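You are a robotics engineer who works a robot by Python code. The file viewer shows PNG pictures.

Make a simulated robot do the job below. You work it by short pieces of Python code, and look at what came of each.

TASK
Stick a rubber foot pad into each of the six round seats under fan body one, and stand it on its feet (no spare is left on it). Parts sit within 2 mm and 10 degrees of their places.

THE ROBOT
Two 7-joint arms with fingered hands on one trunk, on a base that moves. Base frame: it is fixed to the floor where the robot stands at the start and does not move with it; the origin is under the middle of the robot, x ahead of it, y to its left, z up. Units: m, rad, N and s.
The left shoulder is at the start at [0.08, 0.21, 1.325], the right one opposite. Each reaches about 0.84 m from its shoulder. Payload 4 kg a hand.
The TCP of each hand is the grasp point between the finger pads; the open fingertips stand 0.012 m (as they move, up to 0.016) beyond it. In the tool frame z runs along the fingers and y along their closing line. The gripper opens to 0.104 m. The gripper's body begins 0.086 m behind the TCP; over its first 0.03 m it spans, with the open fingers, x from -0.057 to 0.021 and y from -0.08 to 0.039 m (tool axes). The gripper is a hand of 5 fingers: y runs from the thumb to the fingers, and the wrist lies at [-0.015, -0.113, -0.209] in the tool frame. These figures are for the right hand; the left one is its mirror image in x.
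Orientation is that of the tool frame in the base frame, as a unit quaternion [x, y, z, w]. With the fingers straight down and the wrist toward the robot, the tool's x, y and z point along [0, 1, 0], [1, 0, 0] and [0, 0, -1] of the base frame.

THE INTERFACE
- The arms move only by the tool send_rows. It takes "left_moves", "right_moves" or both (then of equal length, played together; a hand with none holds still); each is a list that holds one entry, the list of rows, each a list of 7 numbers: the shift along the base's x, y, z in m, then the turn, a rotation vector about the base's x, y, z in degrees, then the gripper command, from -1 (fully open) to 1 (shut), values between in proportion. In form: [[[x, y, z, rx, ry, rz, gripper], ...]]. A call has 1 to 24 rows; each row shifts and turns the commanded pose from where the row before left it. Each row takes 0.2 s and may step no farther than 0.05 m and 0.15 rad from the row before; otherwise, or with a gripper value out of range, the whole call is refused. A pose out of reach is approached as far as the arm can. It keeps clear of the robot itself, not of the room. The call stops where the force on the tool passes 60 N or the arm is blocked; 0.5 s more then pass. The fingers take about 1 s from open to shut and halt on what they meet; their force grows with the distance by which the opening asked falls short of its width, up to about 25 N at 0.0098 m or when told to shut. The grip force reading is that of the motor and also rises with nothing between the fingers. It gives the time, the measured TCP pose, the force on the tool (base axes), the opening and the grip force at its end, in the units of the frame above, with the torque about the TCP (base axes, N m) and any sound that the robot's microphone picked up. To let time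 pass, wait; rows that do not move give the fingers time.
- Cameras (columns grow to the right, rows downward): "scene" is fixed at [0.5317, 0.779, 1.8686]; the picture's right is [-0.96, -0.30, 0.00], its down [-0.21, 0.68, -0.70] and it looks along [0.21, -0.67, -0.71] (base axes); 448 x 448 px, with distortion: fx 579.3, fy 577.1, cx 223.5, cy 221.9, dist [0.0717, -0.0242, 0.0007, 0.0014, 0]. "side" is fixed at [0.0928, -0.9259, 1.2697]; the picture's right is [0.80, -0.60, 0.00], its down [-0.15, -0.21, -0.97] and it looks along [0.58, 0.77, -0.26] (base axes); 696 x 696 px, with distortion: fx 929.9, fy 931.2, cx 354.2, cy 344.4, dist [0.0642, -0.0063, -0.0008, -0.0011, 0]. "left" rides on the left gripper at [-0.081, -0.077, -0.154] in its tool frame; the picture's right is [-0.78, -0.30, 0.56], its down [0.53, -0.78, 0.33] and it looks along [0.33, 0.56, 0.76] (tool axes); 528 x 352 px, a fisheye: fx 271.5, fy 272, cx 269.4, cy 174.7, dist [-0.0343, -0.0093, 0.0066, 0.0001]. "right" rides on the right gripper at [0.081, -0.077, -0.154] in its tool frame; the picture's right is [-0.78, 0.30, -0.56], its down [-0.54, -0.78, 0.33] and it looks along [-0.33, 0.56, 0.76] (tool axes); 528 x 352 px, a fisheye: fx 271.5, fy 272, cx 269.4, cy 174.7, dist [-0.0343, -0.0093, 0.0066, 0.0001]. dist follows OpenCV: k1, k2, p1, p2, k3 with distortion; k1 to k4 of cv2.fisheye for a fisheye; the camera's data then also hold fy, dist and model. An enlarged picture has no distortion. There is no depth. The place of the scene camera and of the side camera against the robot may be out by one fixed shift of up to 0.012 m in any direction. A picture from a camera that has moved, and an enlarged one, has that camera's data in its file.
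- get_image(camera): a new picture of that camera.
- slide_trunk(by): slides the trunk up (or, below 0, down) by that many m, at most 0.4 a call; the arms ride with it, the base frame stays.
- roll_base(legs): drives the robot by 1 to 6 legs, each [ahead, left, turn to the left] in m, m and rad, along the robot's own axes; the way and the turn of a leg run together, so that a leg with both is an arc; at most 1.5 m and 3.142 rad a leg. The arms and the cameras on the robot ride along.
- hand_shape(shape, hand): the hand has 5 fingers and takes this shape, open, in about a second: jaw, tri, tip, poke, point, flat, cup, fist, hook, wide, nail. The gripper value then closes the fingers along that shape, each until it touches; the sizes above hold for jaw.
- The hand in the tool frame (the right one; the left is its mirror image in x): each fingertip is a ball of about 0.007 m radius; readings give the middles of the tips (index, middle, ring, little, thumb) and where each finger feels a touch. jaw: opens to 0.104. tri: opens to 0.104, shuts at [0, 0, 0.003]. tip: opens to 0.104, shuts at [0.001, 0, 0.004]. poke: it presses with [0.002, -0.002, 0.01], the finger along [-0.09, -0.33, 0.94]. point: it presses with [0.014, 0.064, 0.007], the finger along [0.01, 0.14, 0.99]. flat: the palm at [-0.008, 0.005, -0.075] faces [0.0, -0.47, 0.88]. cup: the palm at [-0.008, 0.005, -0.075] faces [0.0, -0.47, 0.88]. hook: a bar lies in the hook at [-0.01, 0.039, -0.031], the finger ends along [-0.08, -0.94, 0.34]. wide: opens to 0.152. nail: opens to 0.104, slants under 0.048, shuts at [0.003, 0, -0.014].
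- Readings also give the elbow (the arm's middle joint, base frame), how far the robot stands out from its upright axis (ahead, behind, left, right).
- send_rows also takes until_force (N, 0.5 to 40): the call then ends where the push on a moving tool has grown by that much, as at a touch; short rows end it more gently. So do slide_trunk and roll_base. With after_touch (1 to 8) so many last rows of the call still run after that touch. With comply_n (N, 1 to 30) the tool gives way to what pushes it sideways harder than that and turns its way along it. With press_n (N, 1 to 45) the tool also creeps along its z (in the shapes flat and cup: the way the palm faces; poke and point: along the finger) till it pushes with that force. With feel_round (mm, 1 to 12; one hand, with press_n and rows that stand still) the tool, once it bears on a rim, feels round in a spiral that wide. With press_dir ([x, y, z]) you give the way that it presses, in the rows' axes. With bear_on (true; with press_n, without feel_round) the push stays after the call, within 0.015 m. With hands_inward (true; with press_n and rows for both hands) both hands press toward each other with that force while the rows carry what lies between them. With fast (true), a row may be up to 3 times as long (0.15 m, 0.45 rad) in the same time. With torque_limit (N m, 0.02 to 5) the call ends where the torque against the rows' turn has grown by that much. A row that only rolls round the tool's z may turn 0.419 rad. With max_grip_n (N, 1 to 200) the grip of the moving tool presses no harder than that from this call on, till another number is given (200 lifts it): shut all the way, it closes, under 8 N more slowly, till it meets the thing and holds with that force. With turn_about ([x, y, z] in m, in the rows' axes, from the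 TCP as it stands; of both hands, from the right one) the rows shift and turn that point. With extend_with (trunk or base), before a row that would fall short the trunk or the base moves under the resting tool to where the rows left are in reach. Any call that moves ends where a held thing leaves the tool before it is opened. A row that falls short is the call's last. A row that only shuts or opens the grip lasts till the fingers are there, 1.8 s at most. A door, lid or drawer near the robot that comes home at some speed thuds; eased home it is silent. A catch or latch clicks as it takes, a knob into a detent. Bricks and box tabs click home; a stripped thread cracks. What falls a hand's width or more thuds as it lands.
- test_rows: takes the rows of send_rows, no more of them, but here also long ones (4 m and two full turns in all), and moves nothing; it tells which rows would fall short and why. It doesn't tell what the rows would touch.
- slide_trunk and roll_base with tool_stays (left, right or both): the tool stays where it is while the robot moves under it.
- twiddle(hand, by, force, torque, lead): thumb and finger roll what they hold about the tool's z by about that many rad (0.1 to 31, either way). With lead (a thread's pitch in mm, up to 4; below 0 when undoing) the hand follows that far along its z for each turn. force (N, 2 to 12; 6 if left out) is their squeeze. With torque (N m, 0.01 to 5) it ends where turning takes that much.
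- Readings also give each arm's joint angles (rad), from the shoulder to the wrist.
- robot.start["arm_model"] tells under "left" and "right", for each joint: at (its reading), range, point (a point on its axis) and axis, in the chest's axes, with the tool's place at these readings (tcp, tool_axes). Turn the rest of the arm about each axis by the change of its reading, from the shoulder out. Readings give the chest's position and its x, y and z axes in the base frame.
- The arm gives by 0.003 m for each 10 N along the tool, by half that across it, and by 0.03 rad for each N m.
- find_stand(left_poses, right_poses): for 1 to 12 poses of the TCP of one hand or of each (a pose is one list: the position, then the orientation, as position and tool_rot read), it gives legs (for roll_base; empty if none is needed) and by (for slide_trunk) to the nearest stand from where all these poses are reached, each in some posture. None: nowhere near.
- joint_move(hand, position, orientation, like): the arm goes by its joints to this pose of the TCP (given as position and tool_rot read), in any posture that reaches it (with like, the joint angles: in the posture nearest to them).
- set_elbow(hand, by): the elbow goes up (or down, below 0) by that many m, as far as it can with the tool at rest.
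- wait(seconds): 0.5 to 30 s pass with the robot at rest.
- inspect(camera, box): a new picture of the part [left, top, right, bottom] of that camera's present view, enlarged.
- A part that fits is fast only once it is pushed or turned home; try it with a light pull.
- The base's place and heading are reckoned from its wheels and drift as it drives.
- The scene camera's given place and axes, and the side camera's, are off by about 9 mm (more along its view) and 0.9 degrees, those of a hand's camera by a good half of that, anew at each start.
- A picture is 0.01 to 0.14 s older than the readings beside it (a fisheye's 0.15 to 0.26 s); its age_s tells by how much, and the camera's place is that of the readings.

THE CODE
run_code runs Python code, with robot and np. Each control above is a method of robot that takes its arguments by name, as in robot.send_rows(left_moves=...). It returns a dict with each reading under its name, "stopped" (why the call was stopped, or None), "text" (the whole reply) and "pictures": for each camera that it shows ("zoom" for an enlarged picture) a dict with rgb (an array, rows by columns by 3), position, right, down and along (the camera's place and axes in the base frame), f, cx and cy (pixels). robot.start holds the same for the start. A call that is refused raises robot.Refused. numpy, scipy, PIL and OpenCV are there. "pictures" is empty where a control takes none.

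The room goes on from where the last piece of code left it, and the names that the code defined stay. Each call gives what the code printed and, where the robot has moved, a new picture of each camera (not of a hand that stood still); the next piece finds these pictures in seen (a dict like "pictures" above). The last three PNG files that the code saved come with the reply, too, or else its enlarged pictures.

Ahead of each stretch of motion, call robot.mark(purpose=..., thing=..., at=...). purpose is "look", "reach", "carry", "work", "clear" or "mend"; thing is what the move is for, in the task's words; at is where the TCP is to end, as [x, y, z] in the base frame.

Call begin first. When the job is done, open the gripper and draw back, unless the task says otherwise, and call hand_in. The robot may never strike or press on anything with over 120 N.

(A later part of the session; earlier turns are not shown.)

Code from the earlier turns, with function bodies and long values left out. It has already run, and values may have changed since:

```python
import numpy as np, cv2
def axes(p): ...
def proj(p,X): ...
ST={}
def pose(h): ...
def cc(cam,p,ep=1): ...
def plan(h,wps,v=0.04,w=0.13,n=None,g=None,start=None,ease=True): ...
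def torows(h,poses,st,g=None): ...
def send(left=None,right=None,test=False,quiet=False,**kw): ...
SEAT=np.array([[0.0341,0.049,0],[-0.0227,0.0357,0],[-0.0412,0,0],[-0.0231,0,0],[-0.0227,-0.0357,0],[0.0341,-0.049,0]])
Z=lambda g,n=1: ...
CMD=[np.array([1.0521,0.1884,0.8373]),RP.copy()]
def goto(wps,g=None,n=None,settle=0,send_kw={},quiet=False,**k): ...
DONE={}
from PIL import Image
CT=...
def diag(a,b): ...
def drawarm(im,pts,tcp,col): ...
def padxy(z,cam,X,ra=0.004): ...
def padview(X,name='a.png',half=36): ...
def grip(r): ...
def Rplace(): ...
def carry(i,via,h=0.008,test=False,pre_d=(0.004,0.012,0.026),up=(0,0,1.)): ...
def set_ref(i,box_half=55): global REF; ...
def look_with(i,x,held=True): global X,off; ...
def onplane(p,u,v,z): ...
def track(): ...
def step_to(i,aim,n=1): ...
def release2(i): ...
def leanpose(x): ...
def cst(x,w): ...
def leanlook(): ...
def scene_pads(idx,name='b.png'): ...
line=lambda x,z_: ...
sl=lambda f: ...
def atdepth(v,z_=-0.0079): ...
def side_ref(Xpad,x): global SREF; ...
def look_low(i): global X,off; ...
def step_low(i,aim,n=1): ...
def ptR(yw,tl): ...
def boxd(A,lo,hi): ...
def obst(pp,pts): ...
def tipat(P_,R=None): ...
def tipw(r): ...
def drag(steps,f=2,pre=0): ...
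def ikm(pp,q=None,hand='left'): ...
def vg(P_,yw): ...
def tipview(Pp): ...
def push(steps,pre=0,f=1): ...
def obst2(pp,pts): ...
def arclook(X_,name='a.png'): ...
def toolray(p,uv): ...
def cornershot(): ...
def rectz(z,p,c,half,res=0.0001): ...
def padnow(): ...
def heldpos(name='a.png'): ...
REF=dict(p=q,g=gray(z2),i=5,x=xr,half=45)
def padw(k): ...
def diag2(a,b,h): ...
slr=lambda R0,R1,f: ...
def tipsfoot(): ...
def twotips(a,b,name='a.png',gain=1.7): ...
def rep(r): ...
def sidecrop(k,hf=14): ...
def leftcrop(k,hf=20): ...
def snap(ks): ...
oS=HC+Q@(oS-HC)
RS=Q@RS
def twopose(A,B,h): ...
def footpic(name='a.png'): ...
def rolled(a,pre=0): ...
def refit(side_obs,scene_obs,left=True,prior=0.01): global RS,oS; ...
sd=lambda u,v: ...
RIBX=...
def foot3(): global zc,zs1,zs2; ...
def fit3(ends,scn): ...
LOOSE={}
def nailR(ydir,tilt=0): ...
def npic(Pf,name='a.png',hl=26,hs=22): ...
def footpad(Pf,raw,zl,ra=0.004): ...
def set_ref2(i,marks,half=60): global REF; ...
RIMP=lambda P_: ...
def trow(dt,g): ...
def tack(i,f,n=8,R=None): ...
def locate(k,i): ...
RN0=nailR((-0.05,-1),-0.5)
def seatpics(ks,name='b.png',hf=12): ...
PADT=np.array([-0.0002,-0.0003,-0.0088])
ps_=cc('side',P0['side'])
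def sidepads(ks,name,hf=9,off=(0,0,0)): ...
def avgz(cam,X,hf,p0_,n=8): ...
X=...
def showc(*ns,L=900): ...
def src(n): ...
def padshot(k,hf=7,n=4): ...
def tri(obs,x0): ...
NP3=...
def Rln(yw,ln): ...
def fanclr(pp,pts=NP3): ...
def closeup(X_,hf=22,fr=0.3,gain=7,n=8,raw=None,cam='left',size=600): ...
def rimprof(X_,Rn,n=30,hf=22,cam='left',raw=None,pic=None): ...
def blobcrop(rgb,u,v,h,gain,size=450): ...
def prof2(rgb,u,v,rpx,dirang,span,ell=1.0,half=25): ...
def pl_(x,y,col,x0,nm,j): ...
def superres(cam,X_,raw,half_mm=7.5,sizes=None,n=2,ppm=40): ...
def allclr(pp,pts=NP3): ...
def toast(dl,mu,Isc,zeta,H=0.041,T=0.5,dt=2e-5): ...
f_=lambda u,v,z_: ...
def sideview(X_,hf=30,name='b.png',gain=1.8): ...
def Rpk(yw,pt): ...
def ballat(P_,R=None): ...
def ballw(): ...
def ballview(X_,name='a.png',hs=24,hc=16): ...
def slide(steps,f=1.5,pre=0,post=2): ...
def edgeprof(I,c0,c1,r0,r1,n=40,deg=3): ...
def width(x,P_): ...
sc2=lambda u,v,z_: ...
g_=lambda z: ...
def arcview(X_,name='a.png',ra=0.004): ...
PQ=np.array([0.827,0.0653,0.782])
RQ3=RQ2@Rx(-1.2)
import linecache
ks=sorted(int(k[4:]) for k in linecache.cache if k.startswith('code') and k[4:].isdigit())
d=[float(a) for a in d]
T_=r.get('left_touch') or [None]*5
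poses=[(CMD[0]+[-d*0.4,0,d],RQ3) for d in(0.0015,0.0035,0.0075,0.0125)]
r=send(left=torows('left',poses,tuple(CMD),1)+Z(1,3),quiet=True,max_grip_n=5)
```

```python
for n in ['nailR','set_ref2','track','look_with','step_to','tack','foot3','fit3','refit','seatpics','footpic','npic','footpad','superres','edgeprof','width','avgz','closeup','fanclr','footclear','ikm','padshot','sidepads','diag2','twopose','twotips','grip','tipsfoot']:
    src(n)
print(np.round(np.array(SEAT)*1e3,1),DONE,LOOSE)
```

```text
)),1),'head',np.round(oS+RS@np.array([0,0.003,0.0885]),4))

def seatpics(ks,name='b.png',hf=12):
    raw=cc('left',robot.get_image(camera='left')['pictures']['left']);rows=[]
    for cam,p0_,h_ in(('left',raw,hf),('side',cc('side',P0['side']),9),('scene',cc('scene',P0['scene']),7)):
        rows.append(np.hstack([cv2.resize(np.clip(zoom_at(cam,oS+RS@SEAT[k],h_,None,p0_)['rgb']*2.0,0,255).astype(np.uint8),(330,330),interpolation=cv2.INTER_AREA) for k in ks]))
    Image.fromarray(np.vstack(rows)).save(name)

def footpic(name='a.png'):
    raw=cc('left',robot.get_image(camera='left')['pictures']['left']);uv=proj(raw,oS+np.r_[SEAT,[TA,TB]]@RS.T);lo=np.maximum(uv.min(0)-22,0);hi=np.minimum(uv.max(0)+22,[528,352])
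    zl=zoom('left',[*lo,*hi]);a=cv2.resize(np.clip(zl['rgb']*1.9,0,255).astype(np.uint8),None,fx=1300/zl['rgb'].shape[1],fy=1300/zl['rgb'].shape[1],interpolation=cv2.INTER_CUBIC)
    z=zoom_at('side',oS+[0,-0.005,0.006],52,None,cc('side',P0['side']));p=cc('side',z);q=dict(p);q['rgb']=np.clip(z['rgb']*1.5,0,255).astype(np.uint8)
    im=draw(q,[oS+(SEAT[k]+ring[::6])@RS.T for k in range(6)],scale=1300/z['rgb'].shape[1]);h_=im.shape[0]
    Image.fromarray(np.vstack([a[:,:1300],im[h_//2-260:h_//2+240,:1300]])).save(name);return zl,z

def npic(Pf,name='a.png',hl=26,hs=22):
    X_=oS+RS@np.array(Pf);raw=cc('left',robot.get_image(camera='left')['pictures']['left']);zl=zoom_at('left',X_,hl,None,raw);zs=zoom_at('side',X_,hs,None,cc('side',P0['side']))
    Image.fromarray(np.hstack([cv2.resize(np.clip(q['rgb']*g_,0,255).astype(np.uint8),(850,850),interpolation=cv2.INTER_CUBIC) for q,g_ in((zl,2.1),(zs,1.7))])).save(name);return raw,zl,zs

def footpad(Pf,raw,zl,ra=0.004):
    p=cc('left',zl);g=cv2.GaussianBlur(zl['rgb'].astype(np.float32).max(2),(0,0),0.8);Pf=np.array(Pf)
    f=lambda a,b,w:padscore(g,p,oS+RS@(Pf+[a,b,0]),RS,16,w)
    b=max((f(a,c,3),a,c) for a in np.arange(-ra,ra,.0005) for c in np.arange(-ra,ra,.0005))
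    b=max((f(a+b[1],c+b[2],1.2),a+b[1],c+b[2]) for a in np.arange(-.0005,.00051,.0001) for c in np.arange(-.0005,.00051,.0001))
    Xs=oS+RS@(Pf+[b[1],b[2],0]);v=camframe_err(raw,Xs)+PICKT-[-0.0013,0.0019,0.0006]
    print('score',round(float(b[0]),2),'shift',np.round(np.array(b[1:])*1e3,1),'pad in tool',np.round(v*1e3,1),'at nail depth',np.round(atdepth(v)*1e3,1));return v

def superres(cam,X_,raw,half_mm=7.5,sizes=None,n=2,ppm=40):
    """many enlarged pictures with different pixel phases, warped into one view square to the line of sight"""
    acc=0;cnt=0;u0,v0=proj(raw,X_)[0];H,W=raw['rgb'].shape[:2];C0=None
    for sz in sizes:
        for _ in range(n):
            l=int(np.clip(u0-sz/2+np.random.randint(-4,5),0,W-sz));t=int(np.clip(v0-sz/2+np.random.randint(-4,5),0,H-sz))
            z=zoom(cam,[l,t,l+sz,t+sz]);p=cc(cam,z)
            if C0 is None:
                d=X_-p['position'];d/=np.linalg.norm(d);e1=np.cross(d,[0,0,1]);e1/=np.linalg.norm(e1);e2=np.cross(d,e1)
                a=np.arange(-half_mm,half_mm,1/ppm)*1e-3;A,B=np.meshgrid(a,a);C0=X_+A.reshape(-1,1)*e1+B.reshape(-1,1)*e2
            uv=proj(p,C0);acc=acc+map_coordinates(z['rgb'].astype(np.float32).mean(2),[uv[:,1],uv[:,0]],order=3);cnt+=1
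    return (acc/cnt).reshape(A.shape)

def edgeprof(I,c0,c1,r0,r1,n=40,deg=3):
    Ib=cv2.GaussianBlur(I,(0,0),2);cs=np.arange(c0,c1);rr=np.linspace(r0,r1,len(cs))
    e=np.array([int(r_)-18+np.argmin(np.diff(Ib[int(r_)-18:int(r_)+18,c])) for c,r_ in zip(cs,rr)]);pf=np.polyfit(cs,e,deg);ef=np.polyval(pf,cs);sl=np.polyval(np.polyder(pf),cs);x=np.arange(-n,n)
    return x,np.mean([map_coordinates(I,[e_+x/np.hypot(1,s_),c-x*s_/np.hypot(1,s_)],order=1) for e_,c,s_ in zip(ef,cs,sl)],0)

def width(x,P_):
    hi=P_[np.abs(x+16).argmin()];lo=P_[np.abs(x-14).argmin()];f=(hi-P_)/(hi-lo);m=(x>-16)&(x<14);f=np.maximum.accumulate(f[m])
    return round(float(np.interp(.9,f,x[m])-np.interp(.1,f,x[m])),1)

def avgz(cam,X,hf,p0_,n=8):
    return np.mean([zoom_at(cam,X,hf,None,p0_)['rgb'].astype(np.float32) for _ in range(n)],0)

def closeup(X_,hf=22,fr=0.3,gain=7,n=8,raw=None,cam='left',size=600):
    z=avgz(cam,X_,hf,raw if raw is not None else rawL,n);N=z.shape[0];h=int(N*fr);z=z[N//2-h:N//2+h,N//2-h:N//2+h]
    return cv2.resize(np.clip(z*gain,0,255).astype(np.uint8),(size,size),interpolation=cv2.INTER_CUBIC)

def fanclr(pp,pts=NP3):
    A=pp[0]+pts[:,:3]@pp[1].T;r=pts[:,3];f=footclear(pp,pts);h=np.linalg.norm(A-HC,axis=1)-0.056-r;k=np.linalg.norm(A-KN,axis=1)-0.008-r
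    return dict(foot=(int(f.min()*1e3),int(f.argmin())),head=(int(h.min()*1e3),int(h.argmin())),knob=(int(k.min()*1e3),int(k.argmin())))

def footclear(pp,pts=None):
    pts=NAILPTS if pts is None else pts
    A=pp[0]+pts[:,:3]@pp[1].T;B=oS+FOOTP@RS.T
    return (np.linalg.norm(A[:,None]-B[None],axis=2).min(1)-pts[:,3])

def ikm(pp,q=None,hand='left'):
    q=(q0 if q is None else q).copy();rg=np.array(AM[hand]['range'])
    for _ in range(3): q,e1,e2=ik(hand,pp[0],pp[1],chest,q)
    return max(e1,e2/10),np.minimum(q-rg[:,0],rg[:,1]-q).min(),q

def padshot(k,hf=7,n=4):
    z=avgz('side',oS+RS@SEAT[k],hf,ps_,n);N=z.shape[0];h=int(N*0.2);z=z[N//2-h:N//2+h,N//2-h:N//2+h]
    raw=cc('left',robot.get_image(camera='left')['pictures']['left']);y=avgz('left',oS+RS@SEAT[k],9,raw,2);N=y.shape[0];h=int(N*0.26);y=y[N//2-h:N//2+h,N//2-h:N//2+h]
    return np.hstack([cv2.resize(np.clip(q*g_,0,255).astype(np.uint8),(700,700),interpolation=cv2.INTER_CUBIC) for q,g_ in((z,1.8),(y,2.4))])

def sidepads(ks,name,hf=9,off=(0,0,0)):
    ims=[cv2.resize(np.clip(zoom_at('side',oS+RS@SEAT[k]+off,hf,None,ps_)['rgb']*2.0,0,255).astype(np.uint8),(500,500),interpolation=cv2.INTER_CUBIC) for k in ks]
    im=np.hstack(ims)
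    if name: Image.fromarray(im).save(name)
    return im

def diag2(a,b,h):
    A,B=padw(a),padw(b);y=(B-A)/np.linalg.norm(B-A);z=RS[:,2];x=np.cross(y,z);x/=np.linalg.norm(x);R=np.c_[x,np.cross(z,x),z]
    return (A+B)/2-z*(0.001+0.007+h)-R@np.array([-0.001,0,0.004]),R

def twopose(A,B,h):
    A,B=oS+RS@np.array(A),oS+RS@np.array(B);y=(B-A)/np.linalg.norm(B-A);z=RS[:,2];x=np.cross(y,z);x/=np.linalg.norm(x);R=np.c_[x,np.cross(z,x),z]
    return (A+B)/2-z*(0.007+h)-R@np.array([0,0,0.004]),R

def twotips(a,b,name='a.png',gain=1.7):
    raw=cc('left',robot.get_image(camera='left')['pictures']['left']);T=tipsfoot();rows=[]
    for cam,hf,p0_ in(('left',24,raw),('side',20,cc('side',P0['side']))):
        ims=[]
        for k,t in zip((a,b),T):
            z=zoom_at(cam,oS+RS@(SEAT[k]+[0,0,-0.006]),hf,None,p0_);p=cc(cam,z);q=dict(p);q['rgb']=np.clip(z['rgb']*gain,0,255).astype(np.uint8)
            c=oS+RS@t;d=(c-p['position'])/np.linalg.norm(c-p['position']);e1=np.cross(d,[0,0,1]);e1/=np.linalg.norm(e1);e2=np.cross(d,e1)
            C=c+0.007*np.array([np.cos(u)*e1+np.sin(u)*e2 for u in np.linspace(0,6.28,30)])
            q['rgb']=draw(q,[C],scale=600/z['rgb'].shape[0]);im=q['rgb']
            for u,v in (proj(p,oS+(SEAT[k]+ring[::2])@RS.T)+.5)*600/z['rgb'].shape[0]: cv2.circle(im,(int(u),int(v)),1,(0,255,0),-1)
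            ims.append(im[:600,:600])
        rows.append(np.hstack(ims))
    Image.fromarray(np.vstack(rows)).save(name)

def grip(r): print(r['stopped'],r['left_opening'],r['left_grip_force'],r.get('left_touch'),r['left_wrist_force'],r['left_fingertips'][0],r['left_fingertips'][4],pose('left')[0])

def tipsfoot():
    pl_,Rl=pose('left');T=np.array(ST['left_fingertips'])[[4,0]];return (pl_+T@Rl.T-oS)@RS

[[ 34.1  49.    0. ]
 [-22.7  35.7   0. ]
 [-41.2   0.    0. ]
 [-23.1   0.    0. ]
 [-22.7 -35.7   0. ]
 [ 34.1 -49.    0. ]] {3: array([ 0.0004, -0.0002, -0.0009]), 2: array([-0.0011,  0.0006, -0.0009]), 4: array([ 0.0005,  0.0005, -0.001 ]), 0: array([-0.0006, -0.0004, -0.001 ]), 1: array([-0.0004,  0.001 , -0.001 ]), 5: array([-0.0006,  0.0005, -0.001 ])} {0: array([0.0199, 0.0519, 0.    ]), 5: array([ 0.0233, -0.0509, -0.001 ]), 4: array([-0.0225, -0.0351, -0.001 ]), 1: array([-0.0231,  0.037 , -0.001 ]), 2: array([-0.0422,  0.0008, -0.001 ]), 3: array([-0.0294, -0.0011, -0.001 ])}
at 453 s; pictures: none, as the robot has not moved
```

```python
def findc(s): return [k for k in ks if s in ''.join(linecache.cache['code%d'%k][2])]
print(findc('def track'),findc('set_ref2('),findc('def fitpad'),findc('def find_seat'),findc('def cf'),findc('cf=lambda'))
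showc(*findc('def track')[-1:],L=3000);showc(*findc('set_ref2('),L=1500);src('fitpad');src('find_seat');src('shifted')
print(REF['i'],REF['marks'],RN0,np.round(PADT,4))
```

```text
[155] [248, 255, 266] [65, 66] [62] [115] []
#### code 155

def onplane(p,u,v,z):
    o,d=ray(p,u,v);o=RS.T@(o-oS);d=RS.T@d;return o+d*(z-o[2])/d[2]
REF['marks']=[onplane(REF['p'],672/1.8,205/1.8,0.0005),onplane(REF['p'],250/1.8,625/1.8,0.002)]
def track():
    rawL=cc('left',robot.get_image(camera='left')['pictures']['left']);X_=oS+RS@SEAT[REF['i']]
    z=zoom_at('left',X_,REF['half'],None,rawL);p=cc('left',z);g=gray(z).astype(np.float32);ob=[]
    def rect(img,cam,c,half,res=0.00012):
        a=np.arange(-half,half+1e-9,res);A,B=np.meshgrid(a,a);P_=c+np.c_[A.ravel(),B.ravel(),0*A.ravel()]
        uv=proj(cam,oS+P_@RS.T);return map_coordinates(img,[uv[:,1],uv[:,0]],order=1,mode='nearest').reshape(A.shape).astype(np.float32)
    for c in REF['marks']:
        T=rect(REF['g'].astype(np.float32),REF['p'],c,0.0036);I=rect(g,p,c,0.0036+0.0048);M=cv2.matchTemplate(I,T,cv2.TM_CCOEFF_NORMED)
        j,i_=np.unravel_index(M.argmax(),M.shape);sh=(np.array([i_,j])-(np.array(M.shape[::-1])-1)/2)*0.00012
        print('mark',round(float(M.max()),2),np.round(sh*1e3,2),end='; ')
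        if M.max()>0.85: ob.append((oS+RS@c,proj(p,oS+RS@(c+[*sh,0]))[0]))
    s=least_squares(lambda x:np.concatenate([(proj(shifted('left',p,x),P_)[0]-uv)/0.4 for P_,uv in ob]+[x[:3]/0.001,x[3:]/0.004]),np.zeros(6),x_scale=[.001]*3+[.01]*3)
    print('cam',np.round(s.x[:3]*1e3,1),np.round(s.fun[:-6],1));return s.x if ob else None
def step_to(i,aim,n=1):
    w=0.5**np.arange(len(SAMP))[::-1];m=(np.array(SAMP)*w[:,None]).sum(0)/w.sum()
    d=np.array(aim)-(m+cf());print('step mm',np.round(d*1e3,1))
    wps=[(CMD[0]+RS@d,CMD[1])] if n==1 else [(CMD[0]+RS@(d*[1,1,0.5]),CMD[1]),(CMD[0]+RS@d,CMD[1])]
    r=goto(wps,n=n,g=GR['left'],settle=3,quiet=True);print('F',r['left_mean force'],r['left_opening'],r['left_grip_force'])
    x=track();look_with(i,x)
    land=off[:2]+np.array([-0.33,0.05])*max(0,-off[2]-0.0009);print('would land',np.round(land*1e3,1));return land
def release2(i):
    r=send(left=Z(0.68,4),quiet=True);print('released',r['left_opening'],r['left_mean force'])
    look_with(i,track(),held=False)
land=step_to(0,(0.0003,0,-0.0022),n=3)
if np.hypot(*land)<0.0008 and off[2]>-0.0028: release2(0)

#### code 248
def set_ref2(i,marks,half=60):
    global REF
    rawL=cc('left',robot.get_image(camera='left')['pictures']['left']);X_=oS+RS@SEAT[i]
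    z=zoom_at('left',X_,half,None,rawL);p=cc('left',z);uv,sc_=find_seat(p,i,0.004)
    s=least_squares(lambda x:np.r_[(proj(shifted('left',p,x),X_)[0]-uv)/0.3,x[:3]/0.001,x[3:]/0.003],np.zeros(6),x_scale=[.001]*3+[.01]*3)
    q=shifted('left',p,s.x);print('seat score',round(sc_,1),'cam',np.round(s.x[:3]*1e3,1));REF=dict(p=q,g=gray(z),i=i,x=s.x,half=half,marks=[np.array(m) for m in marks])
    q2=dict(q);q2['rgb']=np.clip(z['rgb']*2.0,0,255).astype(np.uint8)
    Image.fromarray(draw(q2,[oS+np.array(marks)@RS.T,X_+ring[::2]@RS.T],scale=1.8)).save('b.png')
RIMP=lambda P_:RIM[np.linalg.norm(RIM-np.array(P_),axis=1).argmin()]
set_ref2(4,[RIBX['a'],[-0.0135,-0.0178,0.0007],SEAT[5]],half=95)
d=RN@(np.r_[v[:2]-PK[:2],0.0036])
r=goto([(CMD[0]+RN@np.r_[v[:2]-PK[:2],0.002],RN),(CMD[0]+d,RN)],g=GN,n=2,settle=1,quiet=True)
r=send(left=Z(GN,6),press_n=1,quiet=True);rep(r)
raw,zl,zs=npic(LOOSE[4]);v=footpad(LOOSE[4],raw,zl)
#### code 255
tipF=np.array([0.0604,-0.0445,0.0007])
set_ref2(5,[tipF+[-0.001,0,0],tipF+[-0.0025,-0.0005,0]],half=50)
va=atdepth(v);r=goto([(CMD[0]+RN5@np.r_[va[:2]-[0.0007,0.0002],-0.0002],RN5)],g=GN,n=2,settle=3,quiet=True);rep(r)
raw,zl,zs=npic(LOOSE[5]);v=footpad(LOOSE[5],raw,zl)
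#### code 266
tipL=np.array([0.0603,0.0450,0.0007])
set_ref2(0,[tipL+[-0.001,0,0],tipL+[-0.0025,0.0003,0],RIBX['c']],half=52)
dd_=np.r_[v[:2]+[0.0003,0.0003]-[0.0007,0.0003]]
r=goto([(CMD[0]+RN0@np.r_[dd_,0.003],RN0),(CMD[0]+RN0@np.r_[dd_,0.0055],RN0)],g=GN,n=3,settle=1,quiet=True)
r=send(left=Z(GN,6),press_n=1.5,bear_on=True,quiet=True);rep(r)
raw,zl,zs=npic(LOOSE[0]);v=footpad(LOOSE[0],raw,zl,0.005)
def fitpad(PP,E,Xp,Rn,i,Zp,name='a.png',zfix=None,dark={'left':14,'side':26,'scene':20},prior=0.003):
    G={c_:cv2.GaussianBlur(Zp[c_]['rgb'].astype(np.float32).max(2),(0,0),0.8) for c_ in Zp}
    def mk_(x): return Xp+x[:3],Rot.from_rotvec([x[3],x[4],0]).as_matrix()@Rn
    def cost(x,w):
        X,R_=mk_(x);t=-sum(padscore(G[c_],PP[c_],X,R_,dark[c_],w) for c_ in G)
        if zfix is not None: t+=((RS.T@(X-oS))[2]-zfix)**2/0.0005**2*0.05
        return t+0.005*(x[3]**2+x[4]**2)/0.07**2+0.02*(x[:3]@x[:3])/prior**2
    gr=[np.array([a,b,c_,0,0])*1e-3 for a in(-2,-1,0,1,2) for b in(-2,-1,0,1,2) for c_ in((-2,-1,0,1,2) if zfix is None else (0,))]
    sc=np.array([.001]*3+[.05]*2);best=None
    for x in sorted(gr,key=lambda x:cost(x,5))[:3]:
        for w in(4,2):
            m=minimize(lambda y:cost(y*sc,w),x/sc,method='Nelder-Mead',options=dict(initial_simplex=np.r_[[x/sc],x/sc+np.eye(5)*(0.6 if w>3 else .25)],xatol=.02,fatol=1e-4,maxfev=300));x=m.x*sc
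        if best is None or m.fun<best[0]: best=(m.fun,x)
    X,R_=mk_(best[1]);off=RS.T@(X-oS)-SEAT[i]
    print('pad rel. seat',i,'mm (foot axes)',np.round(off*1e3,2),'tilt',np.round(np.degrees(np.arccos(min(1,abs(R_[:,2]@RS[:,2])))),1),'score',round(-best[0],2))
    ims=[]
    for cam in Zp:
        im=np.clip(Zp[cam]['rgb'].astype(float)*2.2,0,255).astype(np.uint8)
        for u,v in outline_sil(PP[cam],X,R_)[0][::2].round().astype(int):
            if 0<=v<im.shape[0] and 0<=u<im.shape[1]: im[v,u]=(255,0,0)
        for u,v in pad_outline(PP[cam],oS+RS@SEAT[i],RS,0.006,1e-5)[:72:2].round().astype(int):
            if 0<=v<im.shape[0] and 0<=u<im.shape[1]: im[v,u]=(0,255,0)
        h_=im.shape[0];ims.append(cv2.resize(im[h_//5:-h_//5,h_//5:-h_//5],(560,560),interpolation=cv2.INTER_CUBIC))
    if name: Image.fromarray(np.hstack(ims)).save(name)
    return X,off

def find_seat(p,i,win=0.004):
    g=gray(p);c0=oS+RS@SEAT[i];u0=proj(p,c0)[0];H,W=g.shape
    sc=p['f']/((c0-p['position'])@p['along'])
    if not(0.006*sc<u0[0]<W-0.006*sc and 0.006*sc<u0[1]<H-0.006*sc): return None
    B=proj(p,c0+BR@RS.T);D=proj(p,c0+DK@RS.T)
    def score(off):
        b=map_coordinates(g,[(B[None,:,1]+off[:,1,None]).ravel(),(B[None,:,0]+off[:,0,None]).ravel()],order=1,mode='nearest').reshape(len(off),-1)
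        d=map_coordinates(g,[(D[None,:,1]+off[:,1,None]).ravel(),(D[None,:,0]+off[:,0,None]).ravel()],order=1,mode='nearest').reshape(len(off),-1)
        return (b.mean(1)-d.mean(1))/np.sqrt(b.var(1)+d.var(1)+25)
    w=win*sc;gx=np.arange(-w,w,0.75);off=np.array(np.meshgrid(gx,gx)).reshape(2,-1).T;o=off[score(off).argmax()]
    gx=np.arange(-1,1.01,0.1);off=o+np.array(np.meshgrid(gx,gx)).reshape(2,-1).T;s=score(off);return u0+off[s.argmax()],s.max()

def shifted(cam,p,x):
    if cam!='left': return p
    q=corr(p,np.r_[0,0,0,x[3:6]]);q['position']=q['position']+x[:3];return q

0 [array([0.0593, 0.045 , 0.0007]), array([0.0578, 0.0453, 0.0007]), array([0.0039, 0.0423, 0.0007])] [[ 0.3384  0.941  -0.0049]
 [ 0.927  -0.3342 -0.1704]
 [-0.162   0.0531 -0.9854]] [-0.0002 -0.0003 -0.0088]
at 453 s; pictures: none, as the robot has not moved
```

```python
import re
print(np.round(RS,3),oS);print([np.round(oS+RS@SEAT[k],3) for k in range(6)]);print('loose',[np.round(oS+RS@LOOSE[k],3) for k in(3,5)])
print(NP3)
raw=cc('left',robot.get_image(camera='left')['pictures']['left']);pl_,Rl=pose('left')
camT=Rl.T@(raw['position']-pl_);axT=axes(raw)@Rl;print(camT)
def camat(p,R):
    q=dict(raw);q['position']=p+R@camT;A=axT@R.T;q['right'],q['down'],q['along']=A;return q
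q0=np.array(ST['left_joint angles']);chest=np.array(ST['chest position'])
for p,yw,ln in[((0.82,0.065,0.785),72,0),((0.81,0.065,0.80),72,0),((0.81,0.06,0.82),72,0),((0.81,0.06,0.84),72,0),((0.815,0.05,0.845),72,0),((0.825,0.04,0.845),72,5),((0.84,0.03,0.845),72,10),((0.81,0.06,0.87),72,0),((0.81,0.06,0.90),72,0),((0.82,0.06,0.93),72,0)]:
    R=Rln(yw,ln);q=camat(np.array(p),R);o=[]
    for P_ in(LOOSE[5],LOOSE[3],LOOSE[4]):
        X_=oS+RS@P_;d=q['position']-X_;o.append((int(np.linalg.norm(d)*1e3),int(np.degrees(np.arcsin(-d@RS[:,2]/np.linalg.norm(d)))),proj(q,X_)[0].astype(int).tolist()))
    print(p,yw,ln,o,allclr((np.array(p),R)),np.round(ikm((np.array(p),R))[:2],3))
R0s=nailR((-0.05,-1),-0.5);print(np.round(R0s,3),np.round(RN0,3),np.round(RQ3,3))
```

```text
[[-0.447 -0.895 -0.009]
 [-0.886  0.444 -0.132]
 [ 0.122 -0.051 -0.991]] [0.9242 0.0315 0.9198]
[array([0.865, 0.023, 0.921]), array([0.902, 0.067, 0.915]), array([0.943, 0.068, 0.915]), array([0.934, 0.052, 0.917]), array([0.966, 0.036, 0.919]), array([ 0.953, -0.02 ,  0.926])]
loose [array([0.938, 0.057, 0.917]), array([ 0.959, -0.012,  0.926])]
[[-0.002  0.012 -0.014  0.009]
 [-0.002 -0.012 -0.014  0.009]
 [-0.002  0.034 -0.019  0.009]
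 [-0.002 -0.038 -0.02   0.011]
 [ 0.     0.05  -0.04   0.01 ]
 [ 0.    -0.045 -0.05   0.013]
 [ 0.    -0.035 -0.075  0.02 ]
 [ 0.011  0.03  -0.034  0.009]
 [ 0.011  0.005 -0.033  0.009]
 [ 0.04   0.01  -0.045  0.012]
 [ 0.015 -0.04  -0.115  0.033]
 [ 0.015 -0.062 -0.14   0.037]
 [ 0.015 -0.09  -0.175  0.045]
 [-0.085 -0.084 -0.163  0.02 ]
 [-0.05  -0.075 -0.16   0.01 ]
 [ 0.015 -0.113 -0.209  0.05 ]
 [-0.003  0.04  -0.06   0.011]
 [-0.003  0.024 -0.082  0.013]
 [ 0.     0.    -0.098  0.018]
 [ 0.    -0.025 -0.108  0.021]
 [-0.001 -0.048 -0.092  0.022]
 [-0.001 -0.042 -0.035  0.012]]
[-0.0854 -0.0765 -0.1544]
(0.82, 0.065, 0.785) 72 0 [(85, 6, [479, -126]), (111, 4, [280, -72]), (114, 4, [359, -109])] {'foot': 21, 'head': 39, 'knob': 35, 'cradle': 16, 'bench': 9} [0.   0.17]
(0.81, 0.065, 0.8) 72 0 [(98, 14, [497, -84]), (121, 11, [316, -56]), (125, 11, [387, -86])] {'foot': 35, 'head': 53, 'knob': 49, 'cradle': 25, 'bench': 24} [0.   0.12]
(0.81, 0.06, 0.82) 72 0 [(107, 23, [490, -35]), (132, 19, [330, -23]), (135, 18, [394, -50])] {'foot': 36, 'head': 50, 'knob': 47, 'cradle': 25, 'bench': 43} [0.   0.11]
(0.81, 0.06, 0.84) 72 0 [(117, 32, [493, 8]), (142, 26, [347, 7]), (144, 25, [407, -16])] {'foot': 37, 'head': 52, 'knob': 47, 'cradle': 36, 'bench': 63} [0.    0.121]
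(0.815, 0.05, 0.845) 72 0 [(119, 33, [468, 14]), (149, 26, [332, 16]), (149, 26, [389, -8])] {'foot': 31, 'head': 45, 'knob': 40, 'cradle': 36, 'bench': 68} [0.    0.142]
(0.825, 0.04, 0.845) 72 5 [(127, 34, [452, 35]), (158, 27, [324, 29]), (158, 27, [379, 9])] {'foot': 26, 'head': 34, 'knob': 29, 'cradle': 31, 'bench': 69} [0.    0.141]
(0.84, 0.03, 0.845) 72 10 [(132, 35, [430, 56]), (165, 28, [309, 45]), (163, 28, [364, 28])] {'foot': 17, 'head': 19, 'knob': 14, 'cradle': 28, 'bench': 69} [0.    0.175]
(0.81, 0.06, 0.87) 72 0 [(137, 42, [492, 59]), (160, 35, [367, 46]), (161, 35, [419, 26])] {'foot': 42, 'head': 61, 'knob': 57, 'cradle': 61, 'bench': 93} [0.    0.175]
(0.81, 0.06, 0.9) 72 0 [(159, 50, [488, 96]), (181, 42, [380, 78]), (182, 42, [427, 60])] {'foot': 45, 'head': 76, 'knob': 76, 'cradle': 88, 'bench': 124} [0.    0.222]
(0.82, 0.06, 0.93) 72 0 [(180, 57, [476, 135]), (202, 48, [382, 112]), (201, 49, [425, 97])] {'foot': 42, 'head': 89, 'knob': 95, 'cradle': 115, 'bench': 154} [0.    0.257]
[[ 0.401  0.916 -0.001]
 [ 0.907 -0.398 -0.135]
 [-0.124  0.054 -0.991]] [[ 0.338  0.941 -0.005]
 [ 0.927 -0.334 -0.17 ]
 [-0.162  0.053 -0.985]] [[-0.951  0.309  0.006]
 [ 0.309  0.951  0.02 ]
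 [ 0.     0.021 -1.   ]]
at 453 s; pictures: none, as the robot has not moved
```

```python
wps=[(np.array([0.814,0.062,0.803]),RQ3),(np.array([0.815,0.052,0.83]),Rln(72,3)),(np.array([0.82,0.045,0.843]),Rln(72,7))]
poses,st=plan('left',wps,start=tuple(CMD),v=0.02,w=0.08)
for pp in poses: print(np.round(pp[0],3),allclr(pp))
q=camat(*wps[-1]);print([proj(q,oS+RS@LOOSE[k])[0] for k in(5,3,4)])
r=goto(wps,g=1,v=0.02,w=0.08,settle=3,quiet=True,send_kw=dict(max_grip_n=5));grip(r)
rawL=cc('left',robot.get_image(camera='left')['pictures']['left'])
ims=[closeup(oS+RS@LOOSE[k],hf=22,fr=0.25,gain=5,n=6,raw=rawL) for k in(5,3,4)]
Image.fromarray(np.hstack(ims)).save('a.png')
```

```text
[0.817 0.064 0.794] {'foot': 30, 'head': 45, 'knob': 41, 'cradle': 19, 'bench': 17}
[0.814 0.06  0.809] {'foot': 33, 'head': 47, 'knob': 47, 'cradle': 20, 'bench': 32}
[0.815 0.055 0.824] {'foot': 35, 'head': 45, 'knob': 42, 'cradle': 22, 'bench': 48}
[0.817 0.048 0.838] {'foot': 35, 'head': 43, 'knob': 37, 'cradle': 29, 'bench': 61}
[0.82  0.045 0.843] {'foot': 34, 'head': 40, 'knob': 35, 'cradle': 32, 'bench': 67}
[array([469.2893,  37.705 ]), array([340.7149,  27.393 ]), array([396.2854,  10.0526])]
None 0.006 3.2 [[-0.0004, 0.0038, -0.0082], None, None, None, [-0.0005, -0.0074, -0.0078]] [0.3, 0.2, 0.7] [-0.004, 0.0094, -0.0143] [-0.003, -0.0111, -0.0158] [0.8208 0.0454 0.8424]
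at 455 s; pictures: scene, left, side, a.png
```

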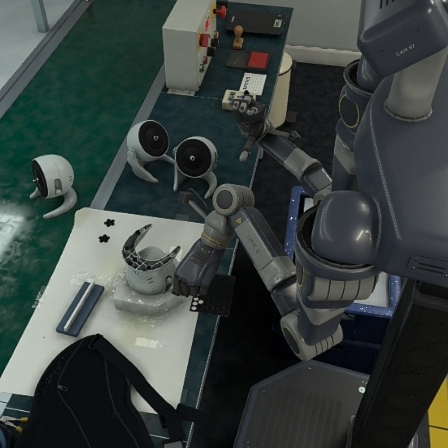

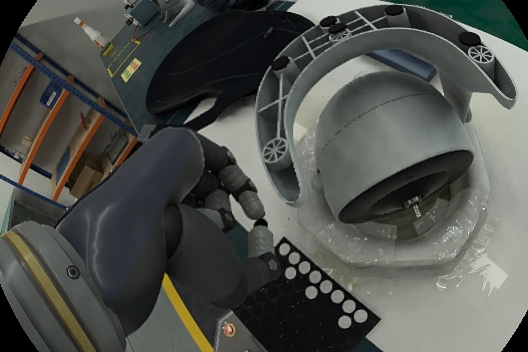

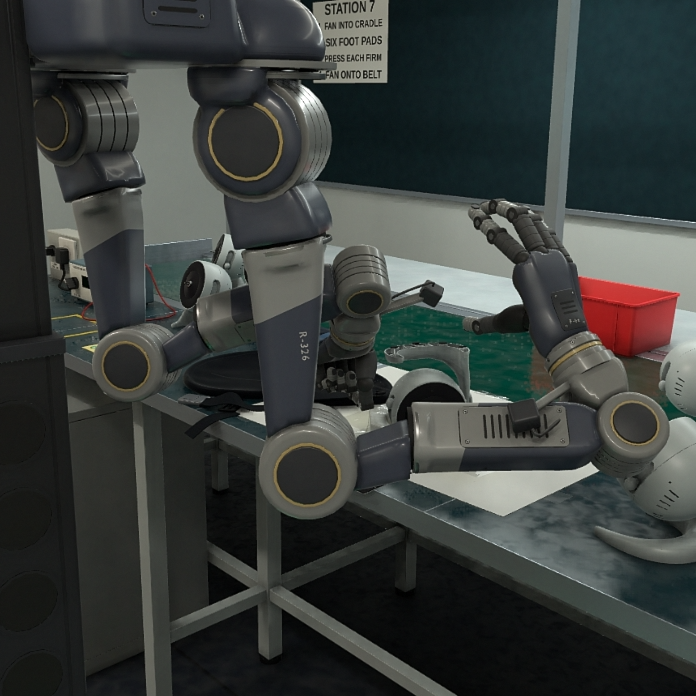

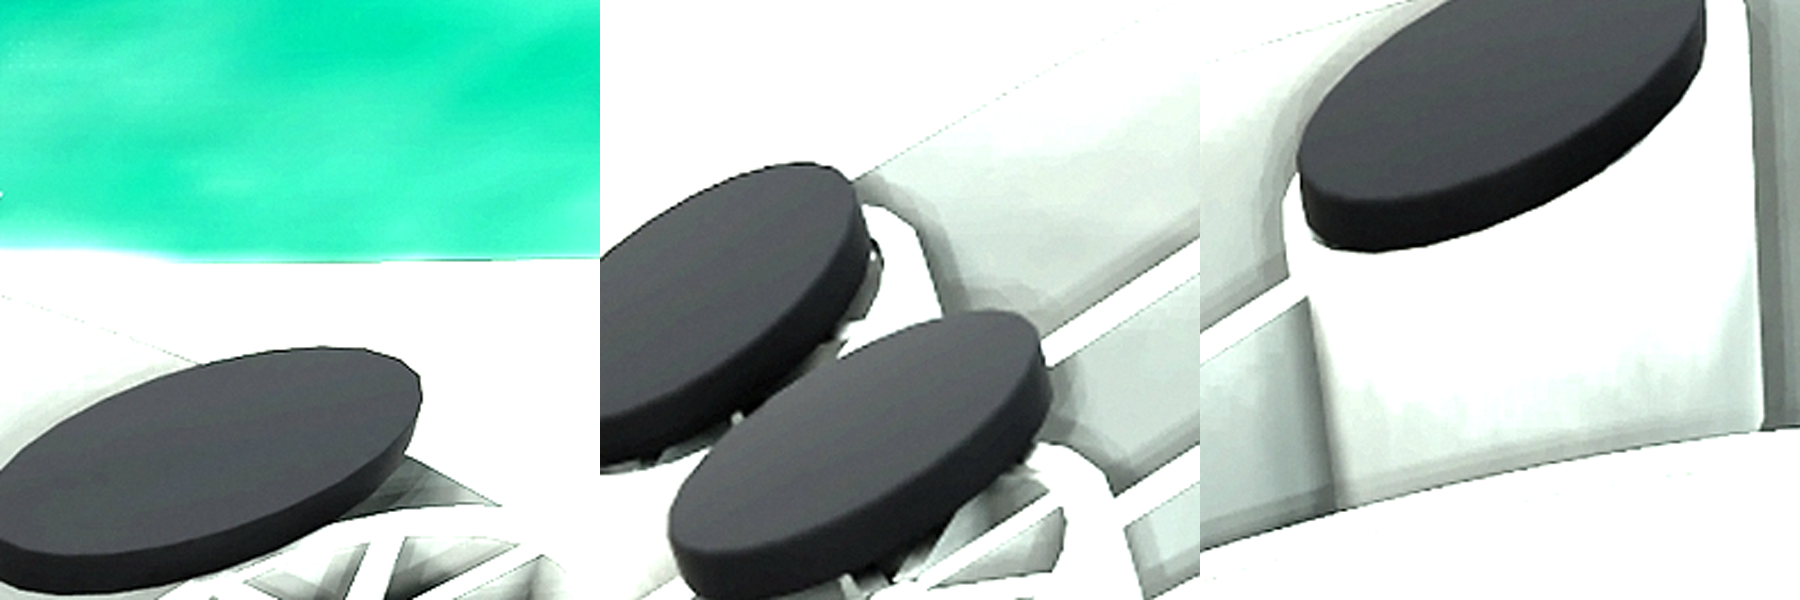

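```python
n_=-RS[:,2];R0s=nailR((-0.05,-1),-0.5);PADT=np.array([0.0,-0.0012,-0.0079])
hov=oS+RS@SEAT[0]+n_*0.024+R0s@np.array([0.007,0,0])-R0s@PADT
wps=[(np.array([0.816,0.048,0.885]),slr(CMD[1],R0s,0.12)),(np.array([0.825,0.043,0.935]),slr(CMD[1],R0s,0.45)),(hov+np.array([-0.014,0.006,0.014]),slr(CMD[1],R0s,0.85)),(hov,R0s)]
poses,st=plan('left',wps,start=tuple(CMD),v=0.025,w=0.12)
q0=np.array(ST['left_joint angles']);q=q0
for pp in poses:
    e,m,q=ikm(pp,q);print(np.round(pp[0],3),allclr(pp),round(e,4),round(m,2))
print(hov)
```

```text
[0.818 0.046 0.856] {'foot': 38, 'head': 45, 'knob': 40, 'cradle': 44, 'bench': 79} 0.0 0.1
[0.816 0.048 0.878] {'foot': 41, 'head': 56, 'knob': 54, 'cradle': 66, 'bench': 102} 0.0 0.12
[0.816 0.048 0.894] {'foot': 35, 'head': 64, 'knob': 64, 'cradle': 80, 'bench': 118} 0.0 0.13
[0.817 0.047 0.907] {'foot': 31, 'head': 70, 'knob': 74, 'cradle': 92, 'bench': 131} 0.0 0.14
[0.819 0.046 0.918] {'foot': 30, 'head': 74, 'knob': 81, 'cradle': 103, 'bench': 142} 0.0 0.15
[0.822 0.045 0.927] {'foot': 31, 'head': 78, 'knob': 88, 'cradle': 111, 'bench': 151} 0.0 0.18
[0.824 0.043 0.934] {'foot': 32, 'head': 79, 'knob': 92, 'cradle': 117, 'bench': 157} 0.0 0.21
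[0.827 0.042 0.938] {'foot': 33, 'head': 80, 'knob': 95, 'cradle': 121, 'bench': 161} 0.0 0.24
[0.831 0.041 0.942] {'foot': 34, 'head': 80, 'knob': 97, 'cradle': 125, 'bench': 165} 0.0 0.28
[0.836 0.041 0.945] {'foot': 34, 'head': 80, 'knob': 99, 'cradle': 128, 'bench': 168} 0.0 0.32
[0.842 0.04  0.948] {'foot': 35, 'head': 80, 'knob': 101, 'cradle': 130, 'bench': 171} 0.0 0.35
[0.848 0.039 0.95 ] {'foot': 35, 'head': 79, 'knob': 102, 'cradle': 132, 'bench': 173} 0.0 0.38
[0.854 0.037 0.951] {'foot': 35, 'head': 78, 'knob': 102, 'cradle': 133, 'bench': 174} 0.0 0.4
[0.86  0.035 0.948] {'foot': 32, 'head': 75, 'knob': 100, 'cradle': 130, 'bench': 171} 0.0 0.41
[0.866 0.032 0.941] {'foot': 25, 'head': 66, 'knob': 92, 'cradle': 123, 'bench': 164} 0.0 0.43
[0.869 0.031 0.937] {'foot': 21, 'head': 61, 'knob': 88, 'cradle': 119, 'bench': 160} 0.0 0.44
[0.8692 0.031  0.9366]
at 455 s; pictures: none, as the robot has not moved
```

```python
r=goto(wps,g=1,v=0.025,w=0.12,settle=3,quiet=True,send_kw=dict(max_grip_n=5));grip(r)
tipL=np.array([0.0603,0.0450,0.0007])
set_ref2(0,[tipL+[-0.001,0,0],tipL+[-0.0025,0.0003,0],RIBX['c']],half=52)
h1=heldpos('a.png')
```

```text
None 0.0059 3.0 [[-0.0008, 0.0043, -0.0076], None, None, None, [-0.0012, -0.0074, -0.007]] [-0.2, 0.7, 0.5] [-0.004, 0.0094, -0.0143] [-0.0013, -0.0121, -0.0155] [0.8687 0.0314 0.9352]
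seat score 8.9 cam [1.2 0.2 0.7]
held pad score 0.4 tool xy mm [-0.16 -1.4 ]
at 459 s; pictures: scene, left, side, b.png, a.png
```

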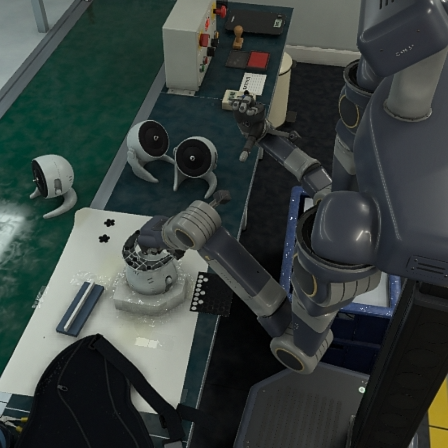

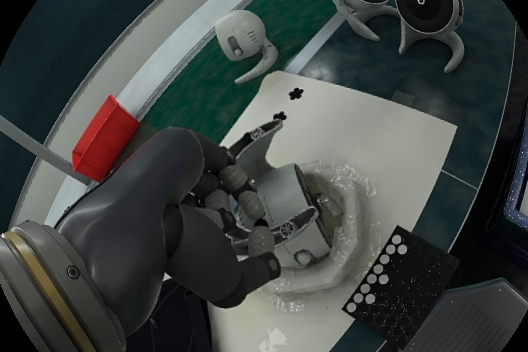

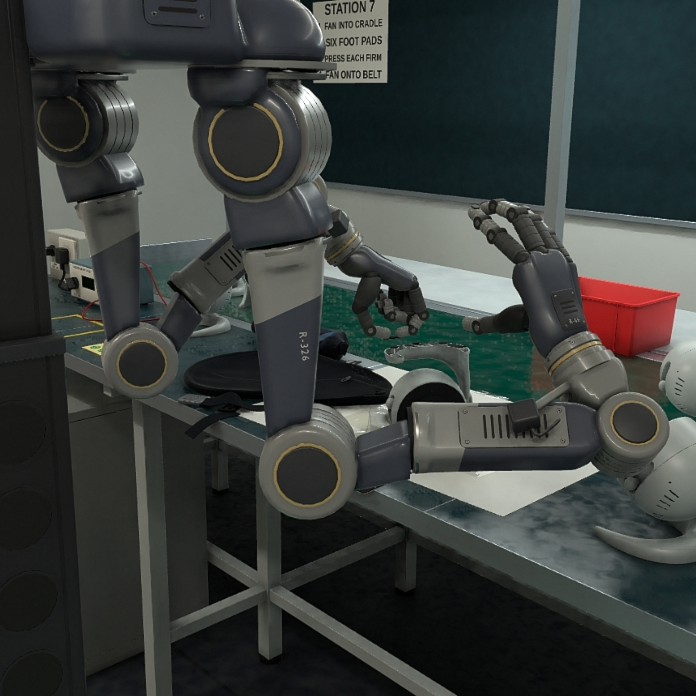

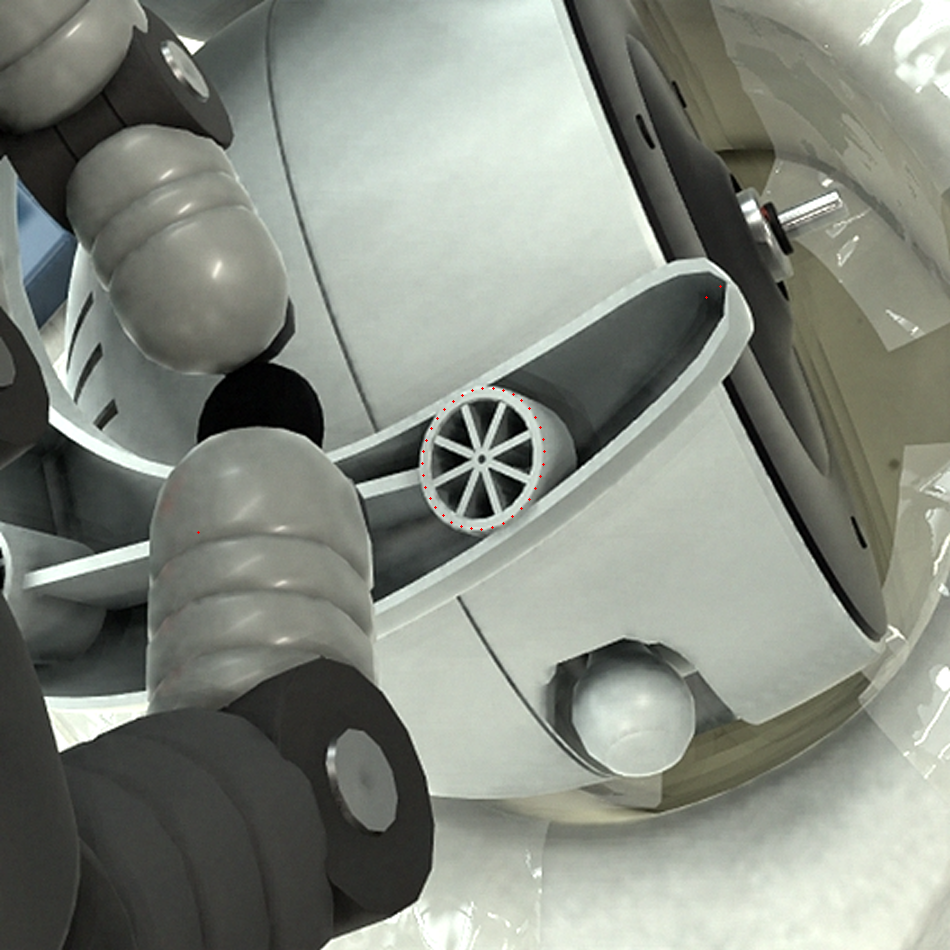

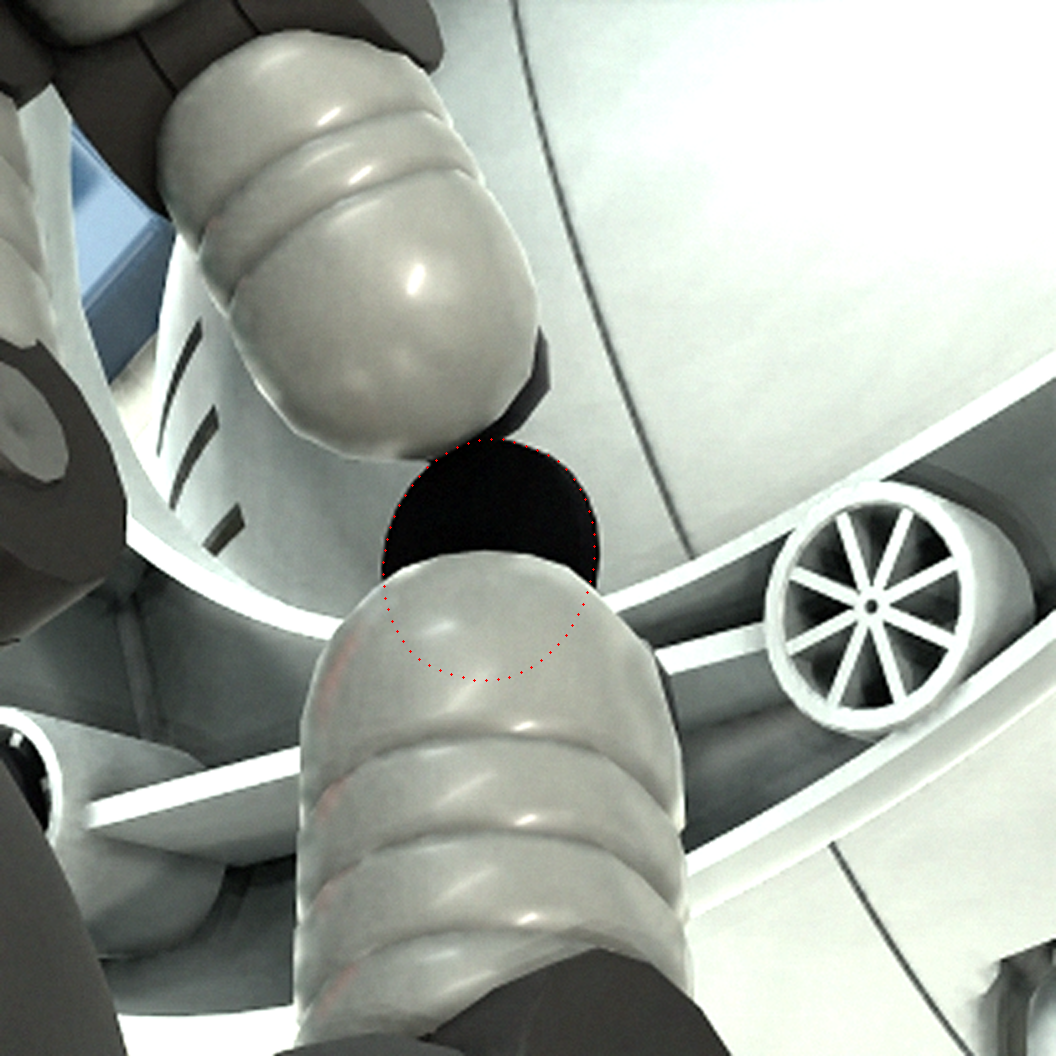

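```python
REF['marks']=REF['marks'][:2]
rawL=cc('left',robot.get_image(camera='left')['pictures']['left']);pl_,Rl=pose('left')
Xh=rawL['position']+axes(rawL).T@(CT[0]@(h1+[-0.0013,0.0019,0.0006])+CT[1])
I=superres('left',Xh,rawL,half_mm=7.5,sizes=[60,64,68,72,76,80],n=3,ppm=50)
print(np.percentile(I,[1,10,25]))
a=np.clip((I-1)*22,0,255).astype(np.uint8)
Is=superres('side',Xh,ps_,half_mm=7.5,sizes=[40,44,48,52],n=3,ppm=50);b=np.clip(Is*3,0,255).astype(np.uint8)
Image.fromarray(np.hstack([a,b])).save('c.png')
PADT=np.array([h1[0],h1[1],-0.0078]);x=track();SAMP=[];look_with(0,x)
```

```text
[ 0.8455  2.4258 46.0368]
mark 0.99 [1.2 1.8]; mark 0.99 [1.2 1.8]; cam [1.  0.2 0.5] [-0.1  0.   0.  -0.1]
pad rel. seat 0 mm (foot axes) [ -7.08  -1.02 -22.94] tilt 3.1 score 1.31
at 459 s; pictures: c.png, a.png
```

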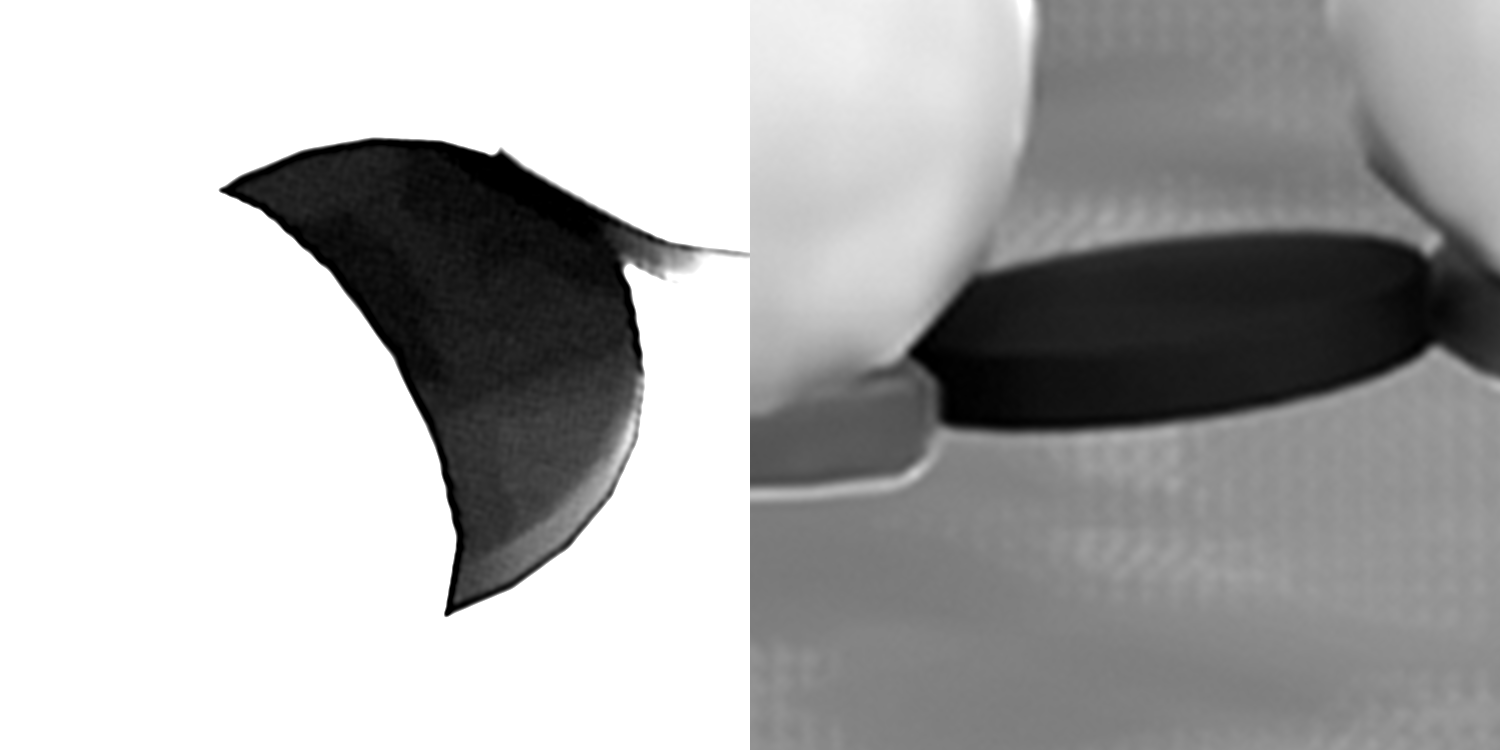

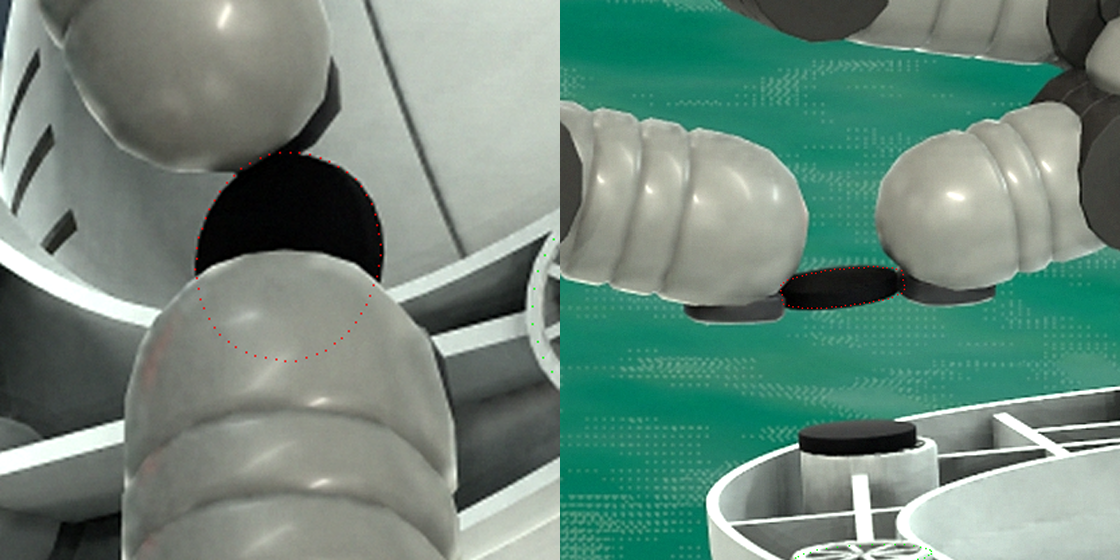

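```python
ims=[]
for X_ in(X,oS+RS@LOOSE[1],oS+RS@LOOSE[5],oS+RS@LOOSE[4]):
    I=superres('side',X_,ps_,half_mm=8,sizes=[40,44,48,52,56],n=3,ppm=56);ims.append(np.clip((I[220:680]-3)*9,0,255).astype(np.uint8))
Image.fromarray(np.vstack([np.hstack(ims[:2]),np.hstack(ims[2:])])).save('a.png')
```

```text
at 459 s; pictures: a.png
```

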